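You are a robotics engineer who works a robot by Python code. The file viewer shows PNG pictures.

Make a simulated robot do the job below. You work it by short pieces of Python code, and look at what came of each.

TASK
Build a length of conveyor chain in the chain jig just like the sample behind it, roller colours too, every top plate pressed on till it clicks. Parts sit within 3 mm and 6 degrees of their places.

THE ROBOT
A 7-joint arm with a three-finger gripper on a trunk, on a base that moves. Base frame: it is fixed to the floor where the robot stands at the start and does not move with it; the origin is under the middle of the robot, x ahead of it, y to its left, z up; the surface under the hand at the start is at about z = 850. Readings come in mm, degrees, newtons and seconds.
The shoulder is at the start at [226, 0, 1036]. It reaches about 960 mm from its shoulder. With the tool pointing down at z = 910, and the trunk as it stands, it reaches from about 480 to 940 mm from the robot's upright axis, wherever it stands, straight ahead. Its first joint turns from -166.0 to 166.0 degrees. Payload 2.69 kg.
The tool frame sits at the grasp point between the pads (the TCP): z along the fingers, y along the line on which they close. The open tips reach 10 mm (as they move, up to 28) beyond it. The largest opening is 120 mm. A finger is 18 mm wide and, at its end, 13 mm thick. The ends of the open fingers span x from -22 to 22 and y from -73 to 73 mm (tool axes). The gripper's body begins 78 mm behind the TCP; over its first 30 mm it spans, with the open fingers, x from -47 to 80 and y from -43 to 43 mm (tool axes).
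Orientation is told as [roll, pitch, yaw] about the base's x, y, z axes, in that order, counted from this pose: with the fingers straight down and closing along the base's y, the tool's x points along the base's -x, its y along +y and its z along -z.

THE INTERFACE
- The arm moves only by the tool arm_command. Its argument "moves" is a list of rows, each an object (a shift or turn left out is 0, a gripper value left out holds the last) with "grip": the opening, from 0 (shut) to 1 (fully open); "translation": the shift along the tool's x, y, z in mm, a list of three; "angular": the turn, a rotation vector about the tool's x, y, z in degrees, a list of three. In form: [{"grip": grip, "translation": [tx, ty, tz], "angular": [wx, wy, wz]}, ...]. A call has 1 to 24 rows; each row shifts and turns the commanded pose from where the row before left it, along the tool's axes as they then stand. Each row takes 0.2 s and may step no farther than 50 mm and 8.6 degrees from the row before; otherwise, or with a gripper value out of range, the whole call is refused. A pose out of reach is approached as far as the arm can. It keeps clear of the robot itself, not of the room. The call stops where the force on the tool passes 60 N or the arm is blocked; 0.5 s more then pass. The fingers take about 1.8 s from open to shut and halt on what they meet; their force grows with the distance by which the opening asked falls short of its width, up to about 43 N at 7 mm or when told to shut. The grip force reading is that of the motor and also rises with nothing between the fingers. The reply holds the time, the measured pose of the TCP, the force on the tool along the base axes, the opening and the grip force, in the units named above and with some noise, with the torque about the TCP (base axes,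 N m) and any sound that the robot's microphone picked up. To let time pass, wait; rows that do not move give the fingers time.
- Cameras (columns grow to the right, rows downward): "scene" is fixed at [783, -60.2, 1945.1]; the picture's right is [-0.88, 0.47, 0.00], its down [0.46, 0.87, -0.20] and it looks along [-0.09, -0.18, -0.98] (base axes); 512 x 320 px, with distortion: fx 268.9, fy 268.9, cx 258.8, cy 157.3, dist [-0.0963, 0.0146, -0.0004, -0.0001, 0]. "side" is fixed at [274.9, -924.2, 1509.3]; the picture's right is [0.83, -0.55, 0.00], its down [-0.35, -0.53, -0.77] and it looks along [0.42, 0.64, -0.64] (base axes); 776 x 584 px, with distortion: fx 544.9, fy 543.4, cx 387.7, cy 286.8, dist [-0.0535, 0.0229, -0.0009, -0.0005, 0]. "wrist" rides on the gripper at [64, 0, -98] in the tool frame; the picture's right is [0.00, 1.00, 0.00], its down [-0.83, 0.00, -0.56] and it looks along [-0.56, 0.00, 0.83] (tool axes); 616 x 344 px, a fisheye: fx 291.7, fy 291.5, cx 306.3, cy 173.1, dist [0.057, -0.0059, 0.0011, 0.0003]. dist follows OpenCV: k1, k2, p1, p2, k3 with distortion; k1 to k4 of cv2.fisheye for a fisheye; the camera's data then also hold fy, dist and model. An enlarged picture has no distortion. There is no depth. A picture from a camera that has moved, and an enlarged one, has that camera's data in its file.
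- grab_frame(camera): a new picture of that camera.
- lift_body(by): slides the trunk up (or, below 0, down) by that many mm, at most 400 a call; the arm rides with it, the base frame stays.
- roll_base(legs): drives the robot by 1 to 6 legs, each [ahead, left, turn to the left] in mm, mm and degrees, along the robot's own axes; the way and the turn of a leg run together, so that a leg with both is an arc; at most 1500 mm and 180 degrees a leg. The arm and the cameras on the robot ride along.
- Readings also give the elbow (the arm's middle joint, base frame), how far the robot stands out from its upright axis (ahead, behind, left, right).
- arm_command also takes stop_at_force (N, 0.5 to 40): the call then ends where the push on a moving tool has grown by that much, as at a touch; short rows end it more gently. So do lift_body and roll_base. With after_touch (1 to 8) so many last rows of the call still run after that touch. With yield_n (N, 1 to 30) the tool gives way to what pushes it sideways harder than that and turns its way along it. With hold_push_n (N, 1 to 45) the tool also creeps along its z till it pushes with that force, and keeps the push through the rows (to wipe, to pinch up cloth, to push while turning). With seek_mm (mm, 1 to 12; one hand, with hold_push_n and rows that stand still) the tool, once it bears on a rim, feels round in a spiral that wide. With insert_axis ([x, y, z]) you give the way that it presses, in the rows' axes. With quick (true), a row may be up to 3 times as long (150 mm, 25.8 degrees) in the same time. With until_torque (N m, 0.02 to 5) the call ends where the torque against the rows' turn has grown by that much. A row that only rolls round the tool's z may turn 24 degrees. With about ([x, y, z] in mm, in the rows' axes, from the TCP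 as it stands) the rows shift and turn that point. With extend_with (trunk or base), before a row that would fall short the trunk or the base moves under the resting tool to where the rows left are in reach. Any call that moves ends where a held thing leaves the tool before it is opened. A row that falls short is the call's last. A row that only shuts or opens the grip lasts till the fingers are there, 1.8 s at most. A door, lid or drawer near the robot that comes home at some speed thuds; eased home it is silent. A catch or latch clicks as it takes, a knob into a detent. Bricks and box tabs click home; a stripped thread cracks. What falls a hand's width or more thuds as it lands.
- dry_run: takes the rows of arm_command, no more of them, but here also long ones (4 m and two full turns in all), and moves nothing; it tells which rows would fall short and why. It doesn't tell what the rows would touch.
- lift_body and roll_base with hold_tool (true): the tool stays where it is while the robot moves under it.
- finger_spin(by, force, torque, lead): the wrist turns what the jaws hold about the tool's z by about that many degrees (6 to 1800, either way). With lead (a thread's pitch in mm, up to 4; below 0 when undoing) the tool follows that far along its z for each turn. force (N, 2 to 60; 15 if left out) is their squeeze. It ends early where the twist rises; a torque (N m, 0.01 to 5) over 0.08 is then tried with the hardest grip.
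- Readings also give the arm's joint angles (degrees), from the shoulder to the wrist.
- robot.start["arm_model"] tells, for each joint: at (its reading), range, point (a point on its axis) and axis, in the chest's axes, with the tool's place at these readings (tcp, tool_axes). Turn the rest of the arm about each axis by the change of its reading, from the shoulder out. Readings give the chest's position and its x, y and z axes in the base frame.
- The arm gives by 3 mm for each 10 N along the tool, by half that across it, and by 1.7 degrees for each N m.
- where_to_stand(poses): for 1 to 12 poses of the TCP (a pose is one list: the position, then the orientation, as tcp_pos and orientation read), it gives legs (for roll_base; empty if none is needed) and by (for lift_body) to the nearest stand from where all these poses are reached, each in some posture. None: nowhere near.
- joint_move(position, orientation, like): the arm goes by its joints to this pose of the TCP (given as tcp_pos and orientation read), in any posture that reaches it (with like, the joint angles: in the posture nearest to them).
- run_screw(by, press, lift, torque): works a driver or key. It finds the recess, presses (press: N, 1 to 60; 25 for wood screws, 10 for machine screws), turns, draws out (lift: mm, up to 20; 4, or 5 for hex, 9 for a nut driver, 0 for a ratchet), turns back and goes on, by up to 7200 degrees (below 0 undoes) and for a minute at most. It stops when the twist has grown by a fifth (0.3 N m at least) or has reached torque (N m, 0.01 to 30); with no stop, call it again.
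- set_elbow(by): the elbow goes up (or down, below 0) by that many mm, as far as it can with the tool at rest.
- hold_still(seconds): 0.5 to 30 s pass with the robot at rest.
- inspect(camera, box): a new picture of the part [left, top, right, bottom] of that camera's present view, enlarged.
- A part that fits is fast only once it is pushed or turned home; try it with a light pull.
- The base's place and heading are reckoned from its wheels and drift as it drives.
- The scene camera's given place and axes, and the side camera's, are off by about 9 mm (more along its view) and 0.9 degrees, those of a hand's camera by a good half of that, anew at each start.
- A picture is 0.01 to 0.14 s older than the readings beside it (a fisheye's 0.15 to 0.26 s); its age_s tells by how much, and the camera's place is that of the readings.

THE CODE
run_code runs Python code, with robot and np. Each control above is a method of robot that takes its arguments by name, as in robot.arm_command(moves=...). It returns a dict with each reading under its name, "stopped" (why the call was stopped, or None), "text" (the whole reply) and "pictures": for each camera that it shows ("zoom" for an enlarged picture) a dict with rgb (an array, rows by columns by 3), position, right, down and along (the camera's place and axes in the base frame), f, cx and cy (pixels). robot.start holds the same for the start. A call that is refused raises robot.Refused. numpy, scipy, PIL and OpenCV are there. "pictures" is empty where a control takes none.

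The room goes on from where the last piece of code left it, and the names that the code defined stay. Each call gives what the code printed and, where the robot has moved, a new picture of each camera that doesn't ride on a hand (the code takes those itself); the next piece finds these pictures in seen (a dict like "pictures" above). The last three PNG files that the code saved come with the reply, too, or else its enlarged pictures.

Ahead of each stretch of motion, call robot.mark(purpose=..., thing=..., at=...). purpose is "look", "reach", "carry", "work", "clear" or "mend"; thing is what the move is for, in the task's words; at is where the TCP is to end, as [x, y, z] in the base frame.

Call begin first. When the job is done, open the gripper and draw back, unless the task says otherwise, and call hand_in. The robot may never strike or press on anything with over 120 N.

Request:
begin()

```text
The code runs in /workdir/runs/start0.
time: 0.0
tcp_pos: [402.2, -392.4, 1114.3]
orientation: [0.0, 0.0, 0.1]
ft_force: [-0.5, 0.1, 0.2]
wrist_torque: [0.01, -0.04, 0.0]
opening: 119.9
grasp_force: 0.0
joint angles: [10.3, 115.7, 63.4, 96.3, 59.5, 110.7, 61.6]
elbow: [531.6, -86.9, 1206.0]
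trunk travel left (down, up): [-613.0, 0.0]
robot x, y, heading: [0.4, -1.8, 0.1]
stands out: [607.0, 306.0, 306.0, 474.0]
chest position: [125.0, 0.3, 1036.3]
chest axes: [[1.0, 0.0, 0.0], [0.0, 1.0, 0.0], [0.0, 0.0, 1.0]]
at 0 s; pictures: scene, side
```

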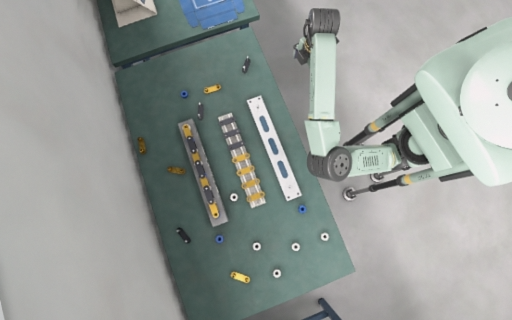

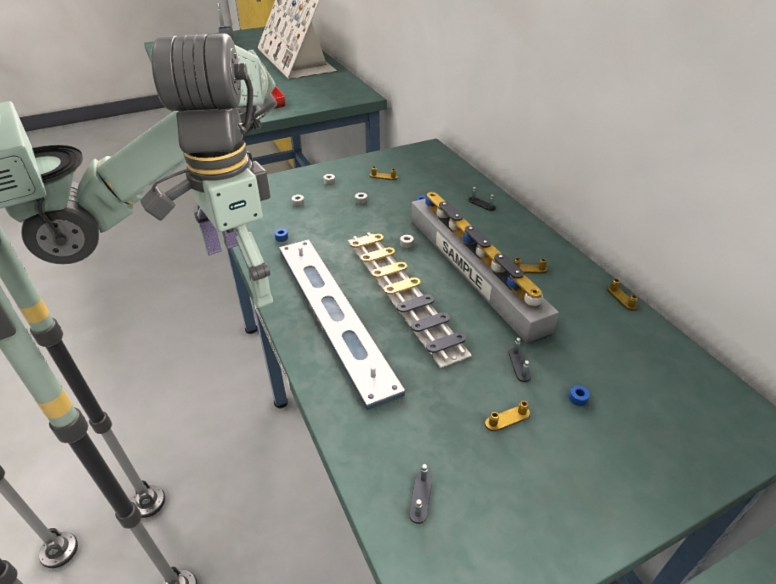

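```python
from PIL import Image
import cv2, json
print(robot.start.keys())
print(robot.start['text'])
print(robot.start['arm_model'])
for k,v in robot.start['pictures'].items():
    print(k,{a:(b if a!='rgb' else b.shape) for a,b in v.items()})
r=robot.inspect(camera='side',box=[400,170,580,350])
print(r['text'])
print({a:(b if a!='rgb' else b.shape) for a,b in r['pictures']['zoom'].items()})
r2=robot.inspect(camera='side',box=[260,220,480,420])
r3=robot.inspect(camera='scene',box=[160,80,320,240])
```

```text
dict_keys(['stopped', 'text', 'time', 'tcp_pos', 'orientation', 'ft_force', 'wrist_torque', 'opening', 'grasp_force', 'joint angles', 'elbow', 'trunk travel left (down, up)', 'robot x, y, heading', 'stands out', 'chest position', 'chest axes', 'pictures', 'arm_model'])
time: 0.0
tcp_pos: [402.2, -392.4, 1114.3]
orientation: [0.0, 0.0, 0.1]
ft_force: [-0.5, 0.1, 0.2]
wrist_torque: [0.01, -0.04, 0.0]
opening: 119.9
grasp_force: 0.0
joint angles: [10.3, 115.7, 63.4, 96.3, 59.5, 110.7, 61.6]
elbow: [531.6, -86.9, 1206.0]
trunk travel left (down, up): [-613.0, 0.0]
robot x, y, heading: [0.4, -1.8, 0.1]
stands out: [607.0, 306.0, 306.0, 474.0]
chest position: [125.0, 0.3, 1036.3]
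chest axes: [[1.0, 0.0, 0.0], [0.0, 1.0, 0.0], [0.0, 0.0, 1.0]]
{'at': [10.27, 115.66, 63.42, 96.28, 59.51, 110.7, 61.6], 'range': [[-164.0, 164.0], [-66.0, 124.0], [-147.0, 147.0], [2.0, 147.0], [-164.0, 164.0], [-115.0, 115.0], [-172.0, 172.0]], 'point': [[100.0, 0.0, 100.0], [100.0, 0.0, 0.0], [195.8, -17.4, 46.8], [407.0, -87.7, 170.1], [385.5, -191.4, 227.6], [276.5, -392.8, 314.1], [276.5, -392.8, 244.1]], 'axis': [[0.0, 0.0, -1.0], [-0.1782, -0.984, 0.0], [0.887, -0.1607, 0.433], [0.3013, -0.5093, -0.8061], [-0.4449, -0.8229, 0.3535], [0.8796, -0.4756, -0.0001], [-0.0001, 0.0, -1.0]], 'slides': [False, False, False, False, False, False, False], 'tcp': [276.5, -392.8, 78.7], 'tool_axes': [[-1.0, 0.0, 0.0001], [0.0, 1.0, 0.0], [-0.0001, 0.0, -1.0]]}
scene {'position': array([ 783. ,  -60.2, 1945.1]), 'right': array([-0.8848,  0.4659,  0.    ]), 'down': array([ 0.4563,  0.8665, -0.2023]), 'along': array([-0.0943, -0.179 , -0.9793]), 'f': 268.9, 'cx': 258.8, 'cy': 157.3, 'fy': 268.9, 'dist': array([-0.0963,  0.0146, -0.0004, -0.0001,  0.    ]), 'model': 'radial', 'age_s': 0.025, 'rgb': (320, 512, 3)}
wrist {'position': array([ 337.2, -394.1, 1212.2]), 'right': array([-4.2e-03,  1.0e+00, -1.0e-04]), 'down': array([0.8318, 0.0036, 0.5551]), 'along': array([ 0.5551,  0.0022, -0.8318]), 'f': 291.7, 'cx': 306.3, 'cy': 173.1, 'fy': 291.5, 'dist': array([ 0.057 , -0.0059,  0.0011,  0.0003]), 'model': 'fisheye', 'age_s': 0.224, 'rgb': (344, 616, 3)}
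side {'position': array([ 274.9, -924.2, 1509.3]), 'right': array([ 0.8349, -0.5504,  0.    ]), 'down': array([-0.3504, -0.5314, -0.7712]), 'along': array([ 0.4245,  0.6439, -0.6365]), 'f': 544.9, 'cx': 387.7, 'cy': 286.8, 'fy': 543.4, 'dist': array([-0.0535,  0.0229, -0.0009, -0.0005,  0.    ]), 'model': 'radial', 'age_s': 0.049, 'rgb': (584, 776, 3)}
3.21 times; it has an f, cx and cy of its own
{'position': array([ 274.9, -924.2, 1509.3]), 'right': array([ 0.8349, -0.5504,  0.    ]), 'down': array([-0.3504, -0.5314, -0.7712]), 'along': array([ 0.4245,  0.6439, -0.6365]), 'f': 1747.5, 'cx': 57.1, 'cy': 378.5, 'age_s': 0.049, 'rgb': (584, 776, 3)}
at 0 s; pictures: 002_zoom.png, 003_zoom.png, 004_zoom.png
```

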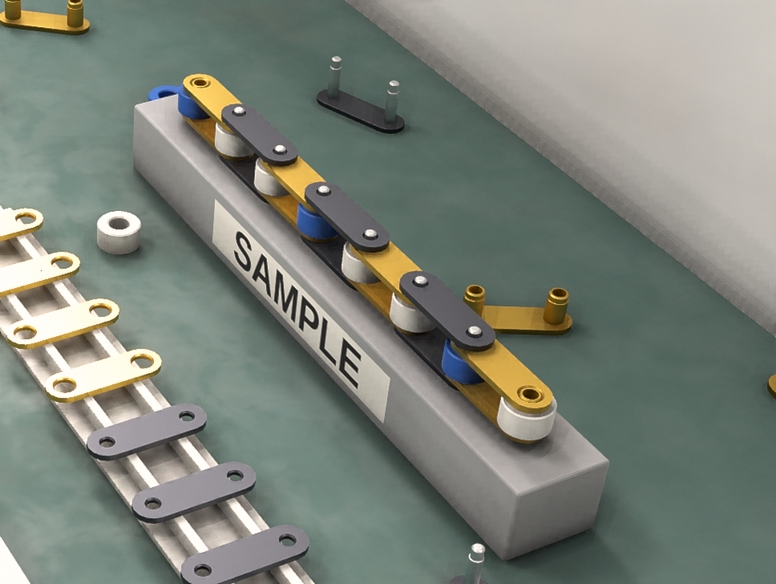

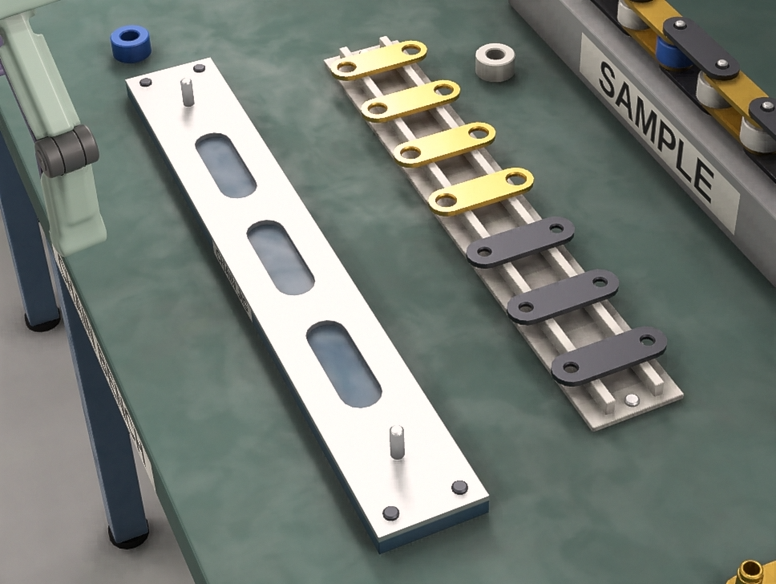

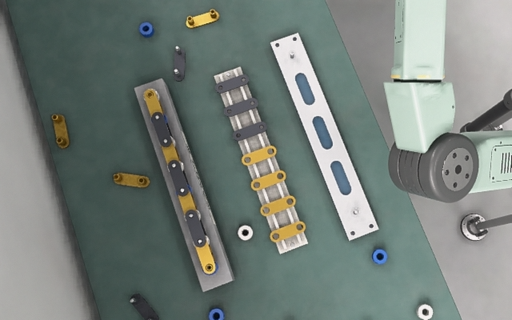

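```python
def Z(cam,box,name=None):
    r=robot.inspect(camera=cam,box=box)
    p=r['pictures']['zoom']
    if name: Image.fromarray(p['rgb']).save(name)
    return p
a=Z('side',[265,150,435,270],'a.png')
b=Z('side',[480,240,650,370],'b.png')
c=Z('side',[390,370,610,535],'c.png')
```

```text
at 0 s; pictures: a.png, b.png, c.png
```

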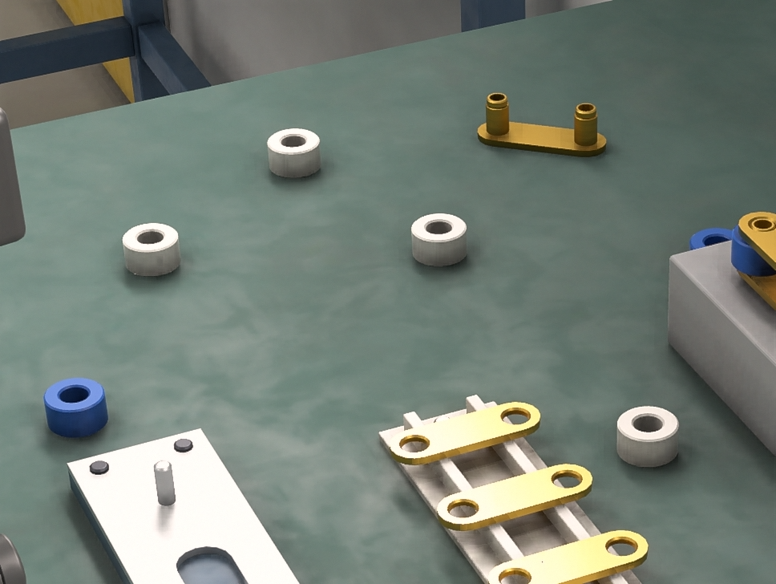

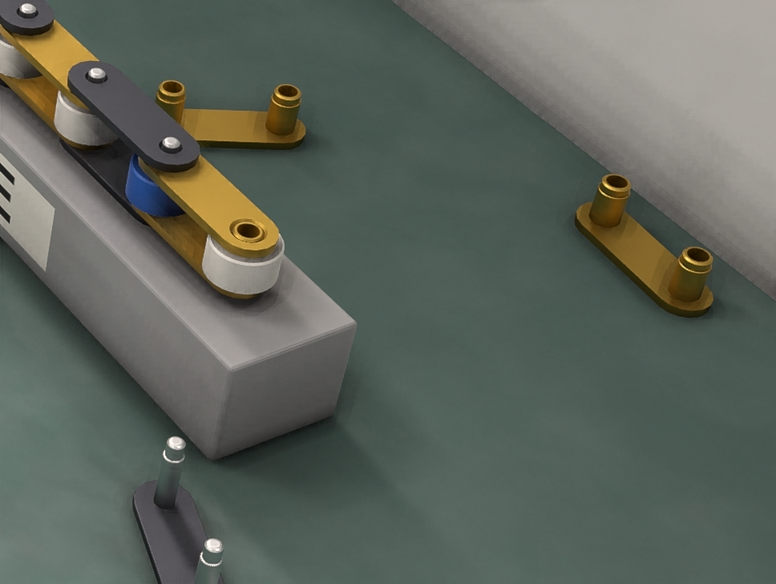

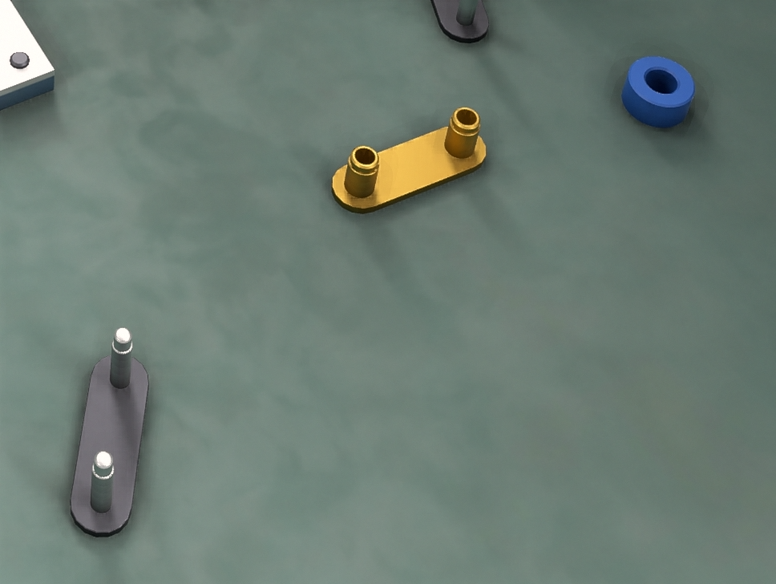

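```python
w=robot.grab_frame(camera='wrist')['pictures']['wrist']
Image.fromarray(w['rgb']).resize((1232,688),Image.LANCZOS).save('a.png')
def Zs(cam,box,name,k=2):
    p=Z(cam,box)
    im=Image.fromarray(p['rgb'])
    im.resize((im.width*k,im.height*k),Image.LANCZOS).save(name)
    return p
s1=Zs('scene',[120,40,312,160],'b.png')
s2=Zs('scene',[150,170,342,290],'c.png')
```

```text
at 0 s; pictures: a.png, b.png, c.png
```

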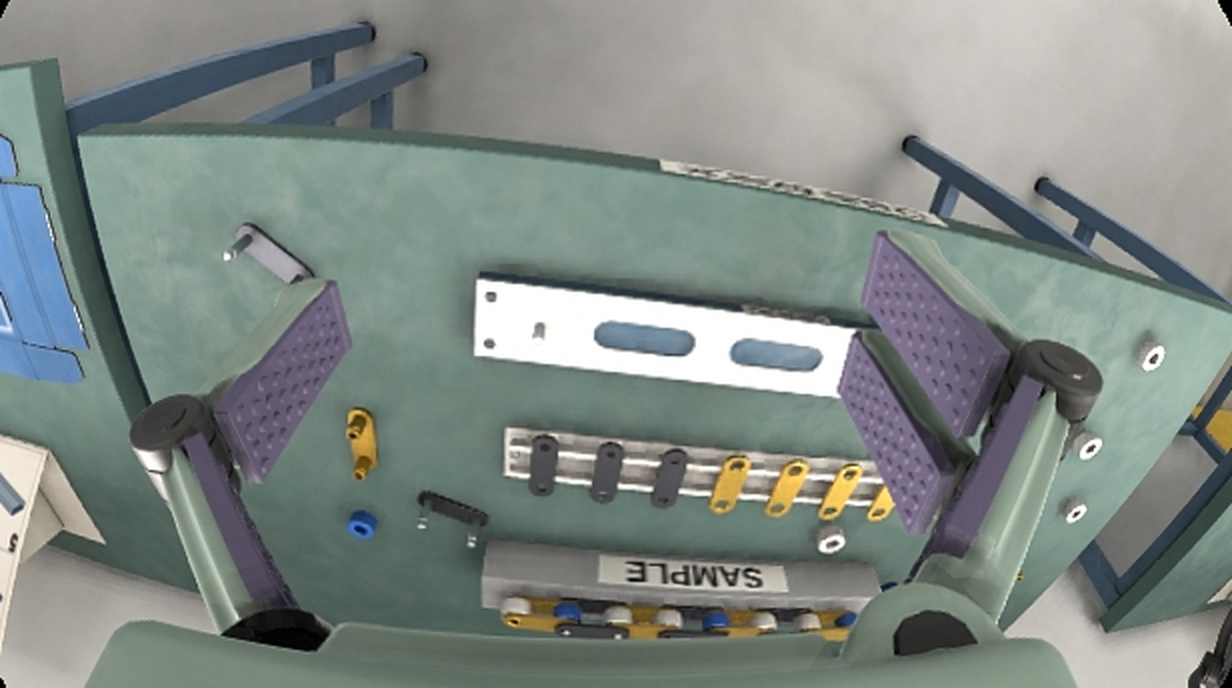

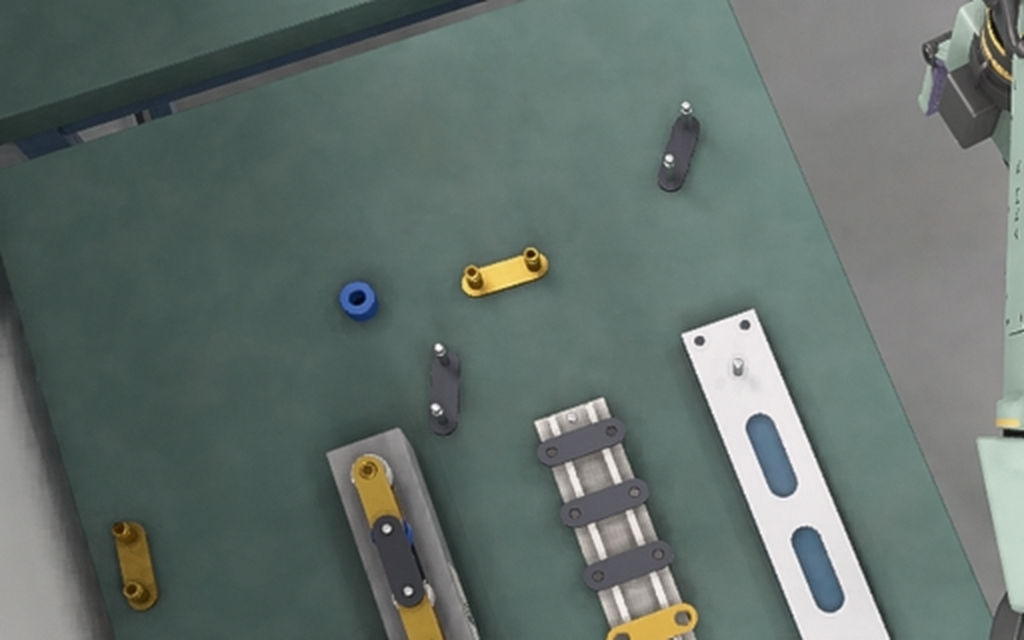

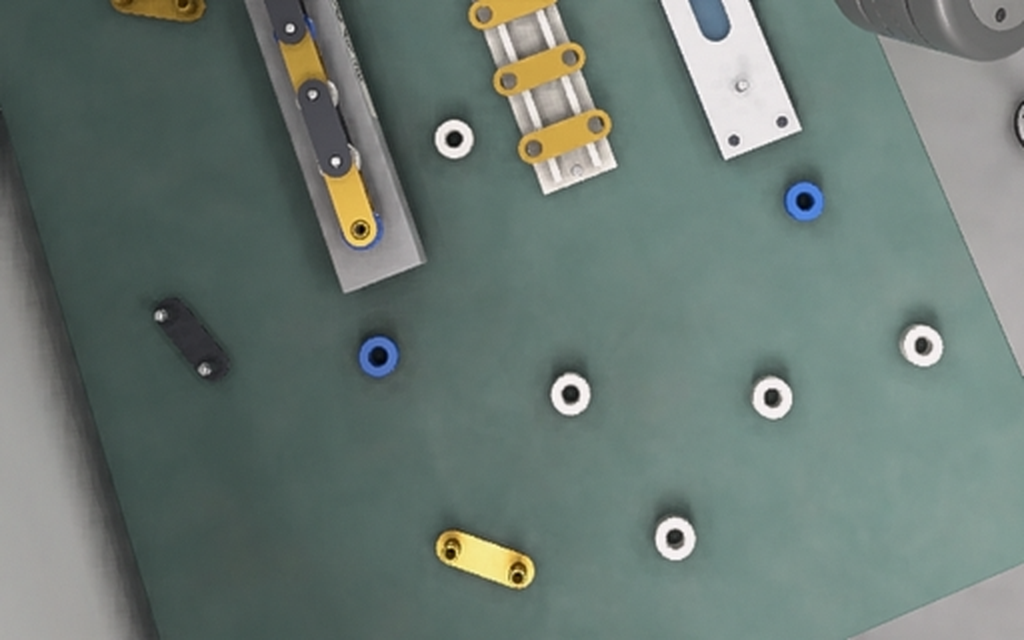

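```python
from scipy.spatial.transform import Rotation as Rot
from scipy.optimize import least_squares
np.set_printoptions(precision=2,suppress=True,linewidth=160)
def camR(p): return np.stack([p['right'],p['down'],p['along']],1)  # cam->base
def ray(p,u,v):
    if 'dist' in p and p.get('dist') is not None:
        K=np.array([[p['f'],0,p['cx']],[0,p['fy'],p['cy']],[0,0,1.]])
        pts=np.array([[[u,v]]],float)
        if p['model']=='fisheye': x,y=cv2.fisheye.undistortPoints(pts,K,np.array(p['dist']))[0,0]
        else: x,y=cv2.undistortPoints(pts,K,np.array(p['dist']))[0,0]
    else:
        x,y=(u-p['cx'])/p['f'],(v-p['cy'])/p['f']
    d=np.array([x,y,1.]); d/=np.linalg.norm(d)
    return d
def wray(p,u,v):
    d=camR(p)@ray(p,u,v); return d/np.linalg.norm(d)
def onz(p,u,v,z):
    d=wray(p,u,v); o=p['position']; return o+d*(z-o[2])/d[2]
def proj(p,P):
    P=np.atleast_2d(P); c=(P-p['position'])@camR(p)
    if 'dist' in p and p.get('dist') is not None:
        K=np.array([[p['f'],0,p['cx']],[0,p['fy'],p['cy']],[0,0,1.]])
        if p['model']=='fisheye': return cv2.fisheye.projectPoints(c[:,None,:],np.zeros(3),np.zeros(3),K,np.array(p['dist']))[0][:,0]
        return cv2.projectPoints(c,np.zeros(3),np.zeros(3),K,np.array(p['dist']))[0][:,0]
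    return np.stack([p['f']*c[:,0]/c[:,2]+p['cx'],p['f']*c[:,1]/c[:,2]+p['cy']],1)
def tri(obs):
    A=np.zeros((3,3));b=np.zeros(3)
    for p,u,v in obs:
        d=wray(p,u,v);M=np.eye(3)-np.outer(d,d);A+=M;b+=M@p['position']
    X=np.linalg.solve(A,b)
    return X,[np.linalg.norm(np.cross(X-p['position'],wray(p,u,v))) for p,u,v in obs]
S1=r['pictures']['zoom']; S2=r2['pictures']['zoom']
def sc1(u,v): return (s1,(u-.5)/2,(v-.5)/2)
def sc2(u,v): return (s2,(u-.5)/2,(v-.5)/2)
def wr(u,v): return (w,(u-.5)/2,(v-.5)/2)
F={'screwA':[sc1(745,325),(S2,391,513),wr(490,296)],
'screwB':[sc1(700,341),(S2,460,487),wr(490,343)],
'screwC':[sc2(782,122),(S2,146,82)],
'screwD':[sc2(734,140),(S2,199,68)],
'peg0':[sc1(738,363),(S2,397,431)],
'blueA':[sc1(358,298),(c,660,80),wr(361,528)],
'blueB':[sc2(804,201),(a,75,394)],
'w1':[sc2(922,345),(a,151,237),wr(1153,357)],
'w2':[sc2(772,397),(a,293,141)],
'w3':[sc2(675,538),(a,293,141)],
'w4':[sc2(571,394),(a,438,226)],
'w5':[sc2(454,139),(a,647,422),wr(832,544)],
'pinA0':[sc1(686,107),(c,103,461),wr(228,256)],
'pinA1':[sc1(669,160),(c,122,336)],
'bushA0':[sc1(532,255),(c,364,156)],
'bushA1':[sc1(472,273),(c,465,117)],
}
for k,o in F.items():
    X,e=tri(o);print(k,X,np.array(e))
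```

```text
screwA [ 544.32 -480.75  858.21] [14.36  9.54 11.54]
screwB [ 584.88 -485.56  856.84] [14.4   9.99 11.21]
screwC [605.93 -50.99 860.14] [3.25 3.25]
screwD [645.65 -56.02 859.9 ] [3.8 3.8]
peg0 [ 573.89 -447.26  883.76] [9.5 9.5]
blueA [ 821.73 -653.64  854.26] [18.21 15.68 12.74]
blueB [621.21   9.91 859.73] [2.73 2.73]
w1 [628.79 125.63 870.67] [32.82 78.9  48.87]
w2 [748.89  96.43 919.54] [32.73 32.73]
w3 [828.38 179.19 855.61] [1.77 1.77]
w4 [847.58  53.32 857.07] [3.69 3.69]
w5 [ 836.82 -156.6   851.99] [8.23 8.05 5.74]
pinA0 [ 497.82 -669.59  879.93] [18.39 10.98 13.27]
pinA1 [ 539.18 -631.83  888.63] [12.73 12.73]
bushA0 [ 678.92 -613.14  875.33] [13.11 13.11]
bushA1 [ 730.18 -621.3   874.34] [14.05 14.05]
at 0 s; pictures: none, as the robot has not moved
```

```python
F['w1']=[sc2(922,345),wr(1153,357)]
F['w2']=[sc2(772,397),(a,151,237),wr(1091,447)]
F['w3']=[sc2(675,538),(a,293,141),wr(1076,511)]
F['bushD0']=[sc2(518,574),(a,498,99)]
F['bushD1']=[sc2(451,549),(a,586,109)]
F['pinC0']=[sc2(205,370),(S1,336,61)]
F['pinC1']=[sc2(161,315),(S1,394,85)]
F['bushC0']=[sc1(121,530),(b,696,257)]
F['bushC1']=[sc1(133,591),(b,616,183)]
F['pinB0']=[sc1(439,349),(b,213,546),wr(422,524)]
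F['pinB1']=[sc1(436,410),(b,176,444),wr(472,541)]
F['s0']=[sc1(368,468),(S1,531,394),wr(516,621)]
F['s7']=[sc2(360,229),(S1,200,82)]
F['s1']=[sc1(387,528),(S1,475,331),wr(567,632)]
F['s2']=[sc1(408,591),(S1,421,281)]
F['s6']=[sc2(335,161),(S1,239,111)]
F['s5']=[sc2(313,94),(S1,280,150)]
F['rackS']=[sc1(572,418),(S2,632,400),wr(515,454)]
F['d0a']=[sc1(612,431),(S2,570,367),wr(544,443)]
F['d0b']=[sc1(551,452),(S2,647,340),wr(542,488)]
F['y3a']=[sc2(596,124),(S2,346,67)]
F['y3b']=[sc2(533,148),(S2,411,49)]
def camid(p):
    z=p['position'][2]
    return 'scene' if z>1900 else 'side' if abs(z-1509.3)<.1 else 'wrist'
def adj(p,d):
    q=dict(p);R=Rot.from_rotvec(np.radians(d[3:6])).as_matrix()
    q['position']=p['position']+d[:3]
    for k in('right','down','along'):q[k]=R@p[k]
    return q
def BA(F,sig=1.0):
    keys=list(F);X0=np.array([tri(F[k])[0] for k in keys])
    names=['scene','side','wrist']
    def res(x):
        D={n:x[6*i:6*i+6] for i,n in enumerate(names)};X=x[18:].reshape(-1,3);o=[]
        for n in names:
            s=(3,0.3) if n=='wrist' else (6,0.55)
            o+=list(D[n][:3]/s[0])+list(D[n][3:]/s[1])
        for k,P in zip(keys,X):
            for p,u,v in F[k]:
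                q=adj(p,D[camid(p)]);o+=list((proj(q,P)[0]-[u,v])/sig)
        return np.array(o)
    s=least_squares(res,np.r_[np.zeros(18),X0.ravel()],loss='soft_l1')
    D={n:s.x[6*i:6*i+6] for i,n in enumerate(names)};X=dict(zip(keys,s.x[18:].reshape(-1,3)))
    return D,X
D,X=BA(F)
print(D)
for k in X: print(k,X[k],[np.round(proj(adj(p,D[camid(p)]),X[k])[0]-[u,v],1).tolist() for p,u,v in F[k]])
```

```text
{'scene': array([ -0.97,  -1.56, -15.08,   0.33,   0.62,  -0.87]), 'side': array([ -8.  , -20.58,   7.1 ,   0.03,   0.07,   0.33]), 'wrist': array([ 1.64,  2.29,  0.25, -0.03, -0.21,  0.2 ])}
screwA [ 538.83 -478.21  851.14] [[-0.2, -0.2], [-0.0, 0.0], [0.2, -0.0]]
screwB [ 579.5  -483.25  850.83] [[-0.4, 0.2], [-0.2, -0.0], [-0.2, 0.0]]
screwC [597.4  -45.26 850.99] [[-0.3, 0.0], [-0.1, -0.0]]
screwD [637.25 -51.07 851.49] [[-0.1, 0.0], [-0.0, -0.0]]
peg0 [ 563.99 -444.41  868.9 ] [[-0.1, -0.0], [-0.0, 0.0]]
blueA [ 813.4  -652.12  853.17] [[0.4, 0.1], [0.0, 0.1], [0.1, 0.7]]
blueB [612.74  15.56 851.53] [[0.0, -0.0], [0.0, 0.0]]
w1 [588.75 150.81 852.95] [[0.0, 0.0], [-0.1, 0.0]]
w2 [707.7  128.67 852.3 ] [[-0.0, 0.0], [-0.1, -0.1], [-0.5, -0.2]]
w3 [820.05 180.08 852.51] [[0.3, -0.0], [0.1, 0.1], [0.3, 0.3]]
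w4 [838.97  54.08 853.38] [[0.1, 0.0], [0.0, -0.0]]
w5 [ 828.06 -156.25  853.15] [[0.1, -0.2], [0.2, -0.1], [0.4, -0.7]]
pinA0 [ 491.64 -670.01  870.12] [[-0.1, -0.3], [0.0, -0.0], [0.2, -0.2]]
pinA1 [ 527.68 -632.31  870.01] [[0.2, 0.0], [0.0, -0.0]]
bushA0 [ 668.91 -614.67  860.91] [[-0.3, -0.0], [-0.1, 0.0]]
bushA1 [ 719.76 -623.19  861.1 ] [[0.2, 0.0], [0.1, -0.0]]
bushD0 [932.38 143.83 862.3 ] [[-0.4, -0.0], [-0.1, 0.0]]
bushD1 [966.71 105.46 862.96] [[-0.1, -0.0], [-0.1, 0.0]]
pinC0 [1067.3   -92.96  871.71] [[-0.4, -0.1], [-0.2, 0.0]]
pinC1 [1078.85 -144.03  872.45] [[-0.4, -0.1], [-0.2, 0.0]]
bushC0 [1065.81 -556.42  861.38] [[0.5, 0.2], [0.1, -0.0]]
bushC1 [1077.87 -505.92  861.54] [[0.2, 0.0], [0.0, -0.0]]
pinB0 [ 774.2  -570.51  871.61] [[0.0, -0.1], [-0.0, 0.1], [0.2, 0.3]]
pinB1 [ 799.76 -524.82  870.83] [[-0.1, -0.2], [-0.1, 0.1], [0.4, 0.9]]
s0 [ 865.53 -485.68  917.99] [[0.2, 0.4], [-0.0, -0.1], [-0.7, -0.1]]
s7 [ 914.61 -125.7   917.88] [[0.1, 0.0], [0.1, -0.0]]
s1 [ 872.99 -434.07  923.59] [[-0.0, 0.1], [-0.0, -0.1], [-0.3, -0.4]]
s2 [ 880.26 -382.49  922.94] [[0.1, 0.0], [0.0, -0.0]]
s6 [ 907.93 -176.93  923.07] [[0.3, 0.0], [0.1, -0.0]]
s5 [ 900.9  -228.32  922.58] [[-0.1, -0.0], [-0.0, 0.0]]
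rackS [ 703.69 -477.15  841.15] [[-0.0, 0.1], [0.0, -0.1], [-0.2, -0.5]]
d0a [ 680.61 -446.71  854.87] [[-0.0, -0.2], [-0.1, 0.3], [0.6, 1.3]]
d0b [ 732.52 -453.55  854.79] [[0.5, 0.1], [0.2, -0.2], [-0.2, -0.6]]
y3a [ 725.84 -113.23  854.86] [[0.1, 0.0], [0.0, -0.0]]
y3b [ 777.54 -120.31  855.45] [[0.2, 0.0], [0.1, -0.0]]
at 0 s; pictures: none, as the robot has not moved
```

```python
def Zc(cam,u,v,k=6,name=None):
    W,H={'side':(776,584),'scene':(512,320),'wrist':(616,344)}[cam]
    w_,h_=W/k,H/k
    l=min(max(u-w_/2,0),W-w_);t=min(max(v-h_/2,0),H-h_)
    return Z(cam,[int(round(l)),int(round(t)),int(round(l+w_)),int(round(t+h_))],name)
za=Zc('side',420,492,6,'a.png')
zb=Zc('side',520,385,6,'b.png')
zc=Zc('side',375,365,6,'c.png')
```

```text
at 0 s; pictures: a.png, b.png, c.png
```

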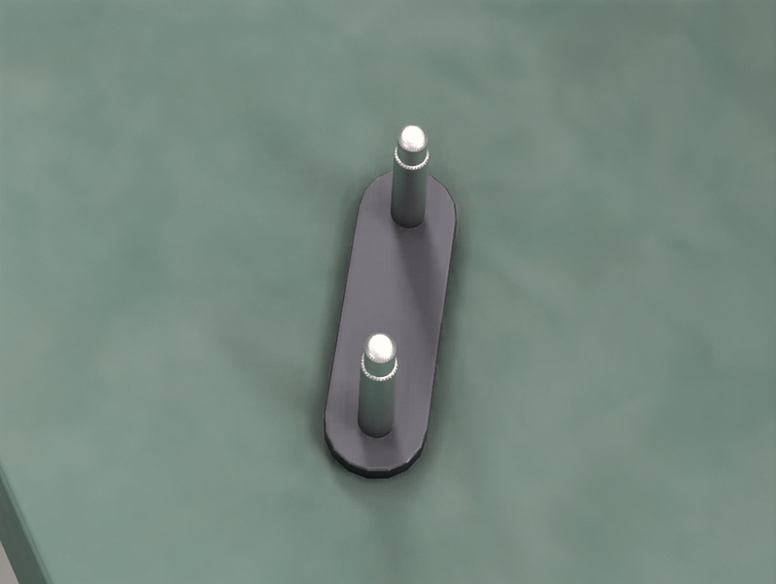

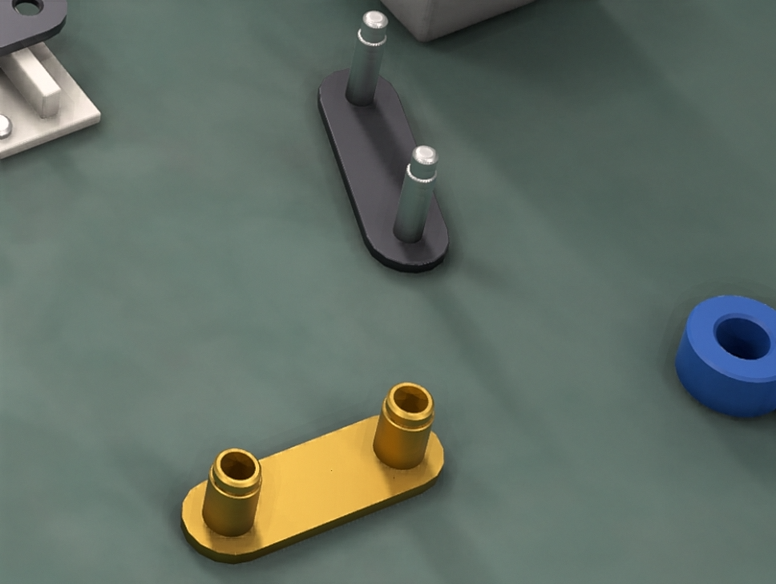

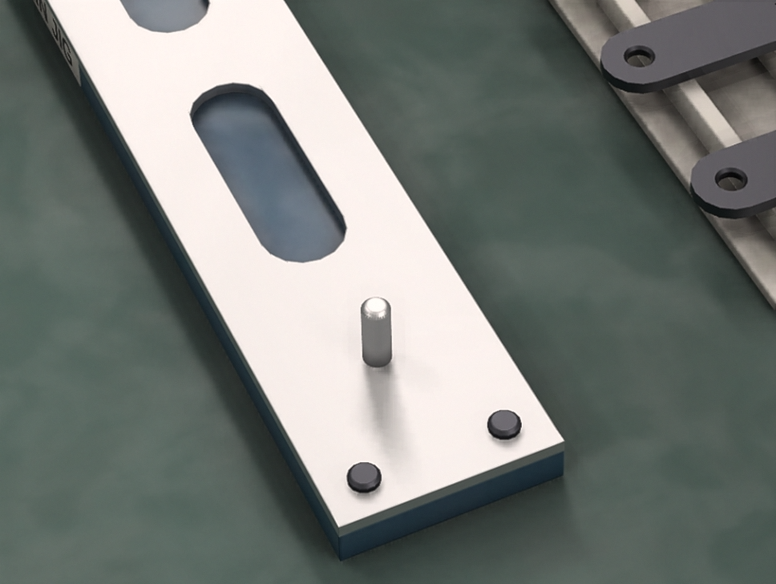

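```python
zd=Zc('side',515,280,6,'a.png')
ze=Zc('side',425,315,6,'b.png')
zf=Z('wrist',[320,60,490,170])
Image.fromarray(zf['rgb']).rotate(180).resize((1232,688),Image.LANCZOS).save('c.png')
```

```text
at 0 s; pictures: a.png, b.png, c.png
```

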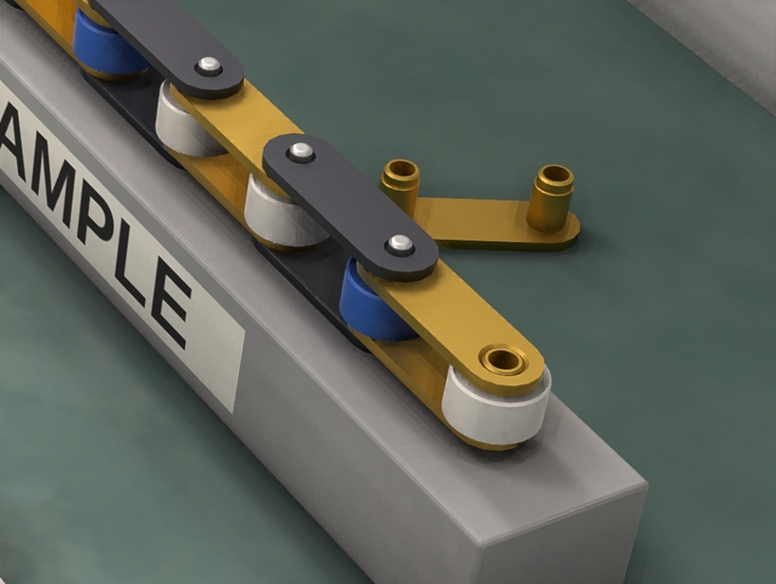

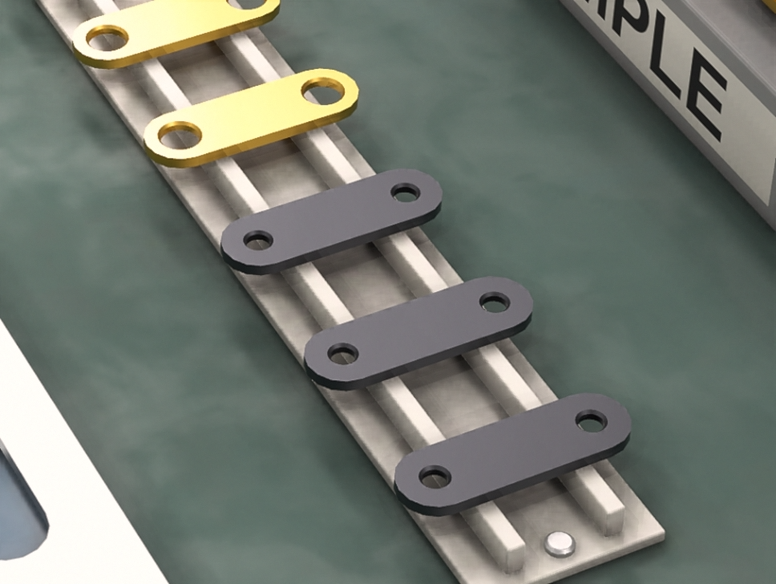

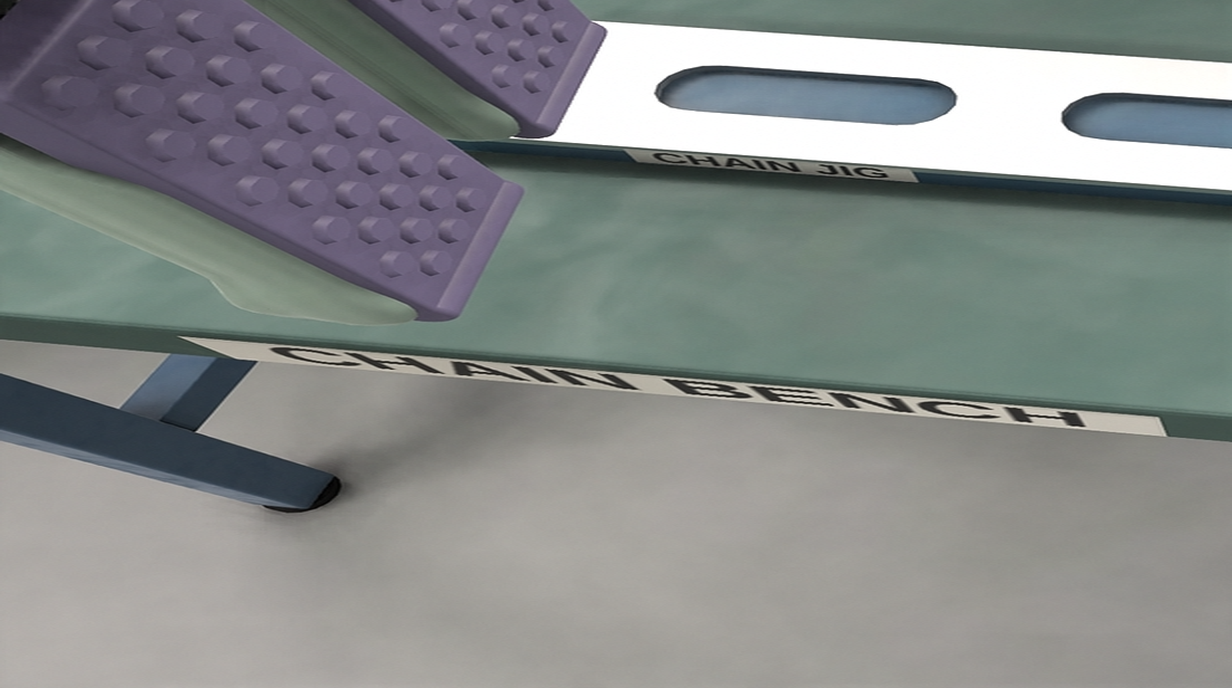

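```python
def A(p): return adj(p,D[camid(p)])
def vert(p,u,v,xy):
    q=A(p);d=wray(q,u,v);o=q['position']
    t=np.dot(np.array(xy)-o[:2],d[:2])/np.dot(d[:2],d[:2]);return o[2]+t*d[2]
def mmpp(p,P): q=A(p);return np.dot(P-q['position'],q['along'])/q['f']
P=X['pinA0'];s=mmpp(za,P)
print('pin dia',36*s,'tip',30*s,'plate w',105*mmpp(za,P-[0,0,28]))
print('pin z top',vert(za,380,346,P[:2]),'shoulder',vert(za,379,364,P[:2]),'base',vert(za,376,420,P[:2]))
P=X['bushA0'];s=mmpp(zb,P)
print('bush od',55*s,'top od',47*s,'id',33*s,'z top',vert(zb,236,468,P[:2]),'sh',vert(zb,235,480,P[:2]),'base',vert(zb,229,514,P[:2]))
P=X['blueA'];s=mmpp(zb,P);print('roller od',2*57*s,'id',55*s)
P=X['peg0'];s=mmpp(zc,P);print('peg',30*s,vert(zc,376,305,P[:2]),vert(zc,377,355,P[:2]))
for uv in[(339,527),(564,441)]:
    Q=onz(A(zc),*uv,849);print(Q)
Q=onz(A(zc),339,527,849);print(vert(zc,340,537,Q[:2]),vert(zc,342,560,Q[:2]))
for uv in[(225,84),(305,262),(192,120),(266,91),(264,243),(345,222)]: print('pocket',onz(A(zc),*uv,849))
# table edges
for uv in[(0,458),(48,584)]: print('edge',onz(A(za),*uv,838))
sc=A(robot.start['pictures']['scene'])
for uv in[(116,68),(251,25),(355,271),(186,319)]: print('corner',onz(sc,*uv,838))
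print('bushB',onz(A(zd),401,169,861),onz(A(zd),554,175,861))
```

```text
pin dia 7.815812428556811 tip 6.5131770237973425 plate w 23.390649508511768
pin z top 872.0593744386755 shoulder 864.4730162565232 base 840.1746378781536
bush od 13.81570943537045 top od 11.806151699316567 id 8.28942566122227 z top 859.9613778019749 sh 855.2108871939818 base 841.243258535282
roller od 30.118436683682695 id 14.530824715811828
peg 8.020332384200728 870.7327940854653 850.7118236498087
[ 525.67 -486.99  849.  ]
[ 590.24 -495.35  849.  ]
844.900549382767 835.3796205438131
pocket [ 582.45 -328.8   849.  ]
pocket [ 565.7  -403.04  849.  ]
pocket [ 566.82 -336.65  849.  ]
pocket [ 591.15 -338.02  849.  ]
pocket [ 559.74 -390.53  849.  ]
pocket [ 583.06 -396.09  849.  ]
edge [ 417.7  -630.95  838.  ]
edge [ 412.28 -660.68  838.  ]
corner [1038.89 -935.65  838.  ]
corner [ 387.8  -832.49  838.  ]
corner [548.16 329.04 838.  ]
corner [1209.23  168.03  838.  ]
bushB [ 966.16 -349.37  861.  ] [1007.32 -380.34  861.  ]
at 0 s; pictures: none, as the robot has not moved
```

```python
def mid(a_,b_): 
    m=(X[a_]+X[b_])/2;d=X[b_]-X[a_];return m,np.degrees(np.arctan2(d[1],d[0]))
X['bushB0']=onz(A(zd),401,169,861);X['bushB1']=onz(A(zd),554,175,861)
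for n in['pinA','pinB','pinC','bushA','bushB','bushC','bushD']: print(n,*mid(n+'0',n+'1'))
ev=np.array([np.sin(np.radians(7.8)),np.cos(np.radians(7.8)),0]);eu=np.array([ev[1],-ev[0],0])
J=[X['peg0']+ev*52*i for i in range(8)]
def pose(p,z,yaw): return [float(p[0]),float(p[1]),z,0,0,yaw]
def ws(ps):
    o=robot.where_to_stand(poses=ps);print(o['text'])
jig=[pose(J[0],880,82),pose(J[7],880,82),pose(J[3],880,82),pose(J[0],950,82),pose(J[7],950,82)]
ws(jig)
allp=[pose(mid(n+'0',n+'1')[0],865,mid(n+'0',n+'1')[1]) for n in['pinA','pinB','pinC','bushA','bushB','bushC','bushD']]
for p in allp: print(np.round(p));ws([p]);ws(jig+[p])
ws(jig+allp)
```

```text
pinA [ 509.66 -651.16  870.07] 46.28871937223981
pinB [ 786.98 -547.67  871.22] 60.76986553928788
pinC [1073.08 -118.49  872.08] -77.25693444144513
bushA [ 694.34 -618.93  861.01] -9.511168956954611
bushB [ 986.74 -364.86  861.  ] -36.961069624381146
bushC [1071.84 -531.17  861.46] 76.5620811287296
bushD [949.55 124.65 862.63] -48.182736557464416
legs: []
by: 0.0
[ 510. -651.  865.    0.    0.   46.]
legs: [[0.0, -150.0, 0.0]]
by: 0.0
legs: [[0.0, -150.0, 0.0]]
by: 0.0
[ 787. -548.  865.    0.    0.   61.]
legs: [[150.0, -150.0, 0.0]]
by: 0.0
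legs: [[75.0, -225.0, 0.0]]
by: 0.0
[1073. -118.  865.    0.    0.  -77.]
legs: [[300.0, 0.0, 0.0]]
by: 0.0
legs: [[225.0, 75.0, 0.0]]
by: -100.0
[ 694. -619.  865.    0.    0.  -10.]
legs: [[150.0, -150.0, 0.0]]
by: 0.0
legs: [[75.0, -225.0, 0.0]]
by: 0.0
[ 987. -365.  865.    0.    0.  -37.]
legs: [[225.0, -150.0, 0.0]]
by: 0.0
legs: [[150.0, -225.0, 0.0]]
by: -100.0
[1072. -531.  865.    0.    0.   77.]
legs: [[300.0, -375.0, 0.0]]
by: 0.0
legs: [[225.0, -525.0, 0.0]]
by: -200.0
[950. 125. 865.   0.   0. -48.]
legs: [[150.0, 75.0, 0.0]]
by: 0.0
legs: [[150.0, 75.0, 0.0]]
by: 0.0
legs: None
by: None
at 0 s; pictures: scene, side
```

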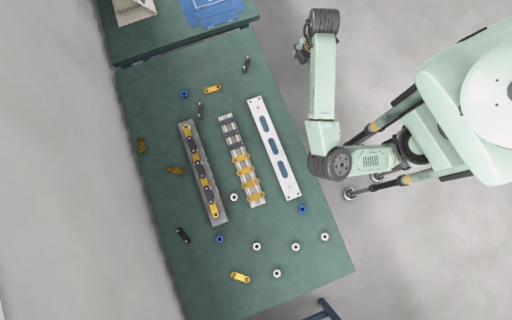

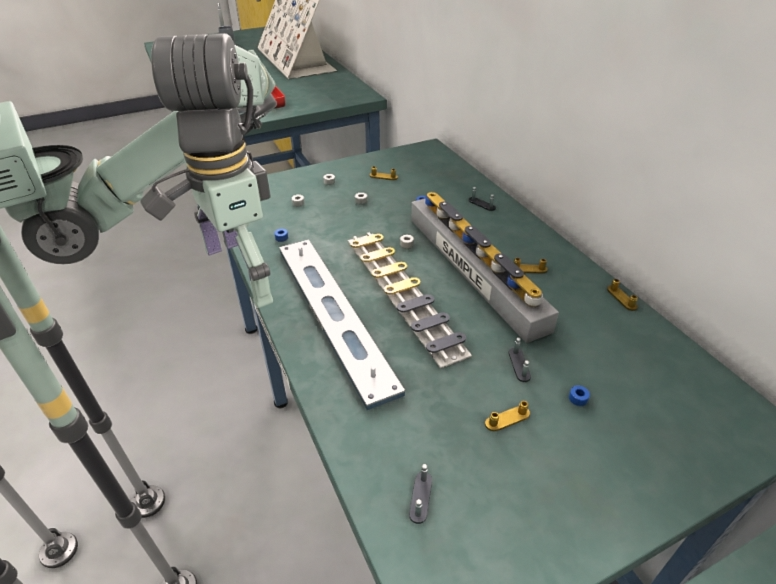

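```python
_=Zs('scene',[280,0,512,230],'a.png')
_=Z('side',[0,20,400,584],'b.png')
_=Z('side',[130,130,330,320],'c.png')
```

```text
at 0 s; pictures: a.png, b.png, c.png
```

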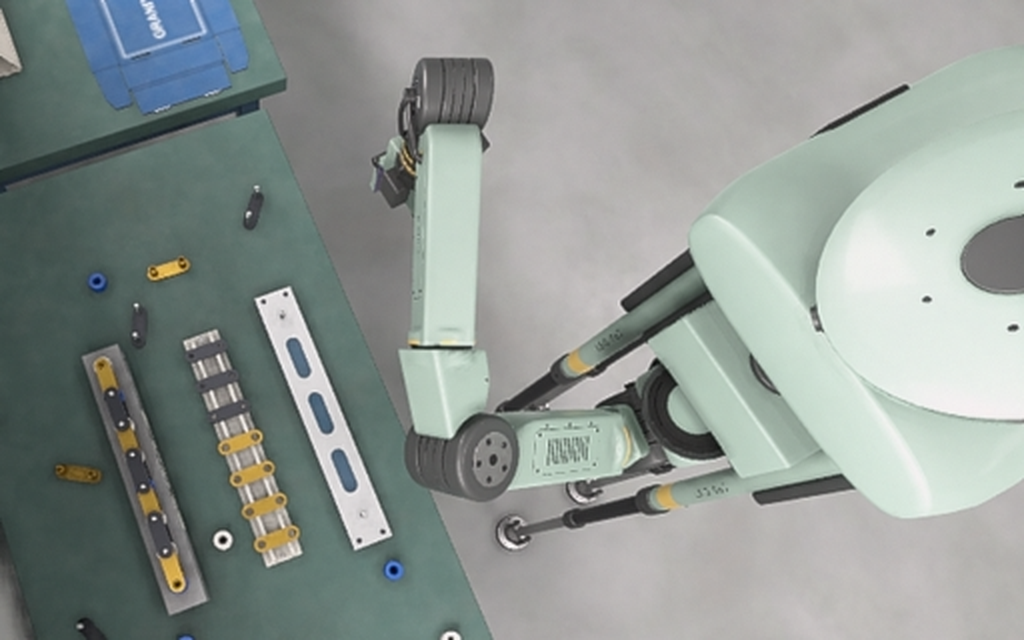

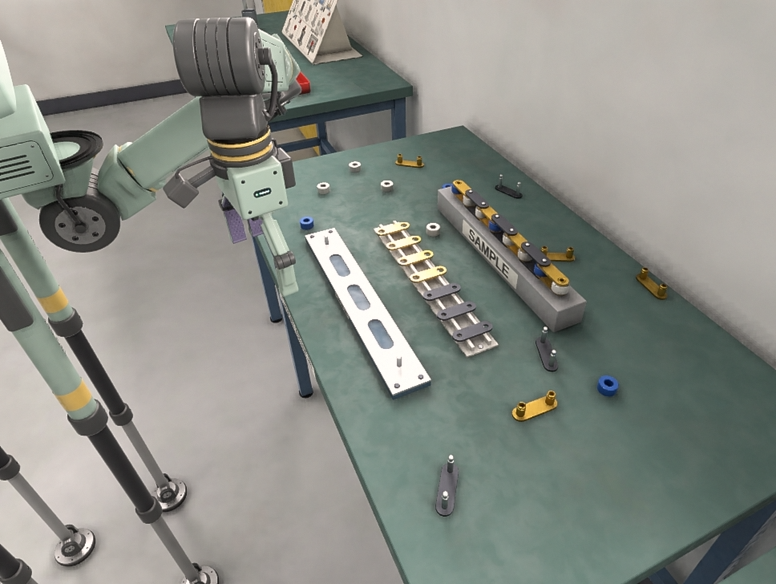

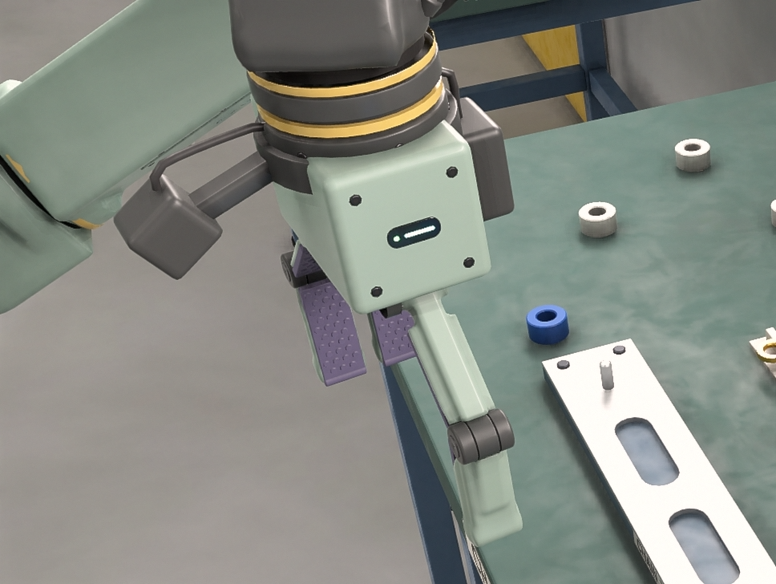

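```python
sd=A(robot.start['pictures']['side'])
def uv_(P): return np.array([P@eu,P@ev,P[2]])
for uv in[(149,501),(57,549),(180,583)]: print('foot side',onz(sd,*uv,10))
for uv in[(349,193),(375,178)]: print('foot scene',onz(sc,*uv,10))
print('table legs',uv_(onz(sd,280,402,0)),uv_(onz(sd,250,330,0)))
for uv in[(368,33),(418,64),(910,145),(1042,186)]: print('tl',uv_(onz(A(w),uv[0]/2,uv[1]/2,0)))
print('yellow band',tri([(sd,33,312),(sc,403,180)]),tri([(sd,56,405),(sc,371,129)]))
X['blueC']=onz(A(s2),378.5/2,355.5/2,853)
for k in['blueA','blueB','blueC','w1','w2','w3','w4','w5','d0a','y3b']: print(k,uv_(X[k]))
for n in['pinA','pinB','pinC','bushA','bushB','bushC','bushD']: print(n,uv_(mid(n+'0',n+'1')[0]))
print([uv_(j) for j in J])
AM=robot.start['arm_model'];q0=np.array(AM['at']);PT=np.array(AM['point']);AX=np.array(AM['axis']);AX/=np.linalg.norm(AX,axis=1)[:,None];RG=np.array(AM['range'])
T0=np.array(AM['tcp']);R0=np.array(AM['tool_axes']).T
def fk(q):
    R=np.eye(3);t=np.zeros(3);el=None
    for i in range(7):
        Ri=Rot.from_rotvec(AX[i]*np.radians(q[i]-q0[i])).as_matrix()
        if i==3: el=R@PT[3]+t
        t=t+R@(PT[i]-Ri@PT[i]);R=R@Ri
    return R@T0+t,R@R0,el
for j4 in(2,20,40,120,135,147):
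    q=q0.copy();q[3]=j4;p,R,_=fk(q);print(j4,np.linalg.norm(p-R[:,2]*235.4-PT[1]))
```

```text
foot side [118.93 131.92  10.  ]
foot side [-138.49  123.63   10.  ]
foot side [ 125.72 -150.31   10.  ]
foot scene [125.   142.83  10.  ]
foot scene [-105.47  145.51   10.  ]
table legs [564.44 349.76   0.  ] [560.46 751.33   0.  ]
tl [ 506.17 -829.49    0.  ]
tl [ 566.19 -718.34    0.  ]
tl [566.62 351.45   0.  ]
tl [568.28 760.02   0.  ]
yellow band (array([112.36, 141.19, 762.25]), [np.float64(17.070239734414695), np.float64(17.070239734414617)]) (array([ 111.46, -133.57,  751.94]), [np.float64(12.864417755950187), np.float64(12.864417755950024)])
blueA [ 894.37 -535.7   853.17]
blueB [604.96  98.58 851.53]
blueC [949.41  90.19 853.  ]
w1 [562.84 229.31 852.95]
w2 [683.69 223.52 852.3 ]
w3 [788.03 289.71 852.51]
w4 [823.87 167.44 853.38]
w5 [841.61 -42.42 853.15]
d0a [ 734.94 -350.21  854.87]
y3b [786.67 -13.67 855.45]
pinA [ 593.32 -575.97  870.07]
pinB [ 854.03 -435.79  871.22]
pinC [1079.23   28.24  872.08]
bushA [ 771.91 -518.98  861.01]
bushB [1027.13 -227.56  861.  ]
bushC [1134.01 -380.79  861.46]
bushD [923.84 252.36 862.63]
[array([ 619.08, -363.75,  868.9 ]), array([ 619.08, -311.75,  868.9 ]), array([ 619.08, -259.75,  868.9 ]), array([ 619.08, -207.75,  868.9 ]), array([ 619.08, -155.75,  868.9 ]), array([ 619.08, -103.75,  868.9 ]), array([619.08, -51.75, 868.9 ]), array([619.08,   0.25, 868.9 ])]
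2 721.1678309421633
20 721.3538770569752
40 700.7430927854166
120 421.09867925063236
135 340.7053626986449
147 272.12384737147903
at 0 s; pictures: none, as the robot has not moved
```

```python
z1=Z('side',[200,0,480,210],'a.png')
z2=Zs('scene',[0,0,256,320],'b.png')
z3=Z('side',[560,260,776,584],'c.png')
```

```text
at 0 s; pictures: a.png, b.png, c.png
```

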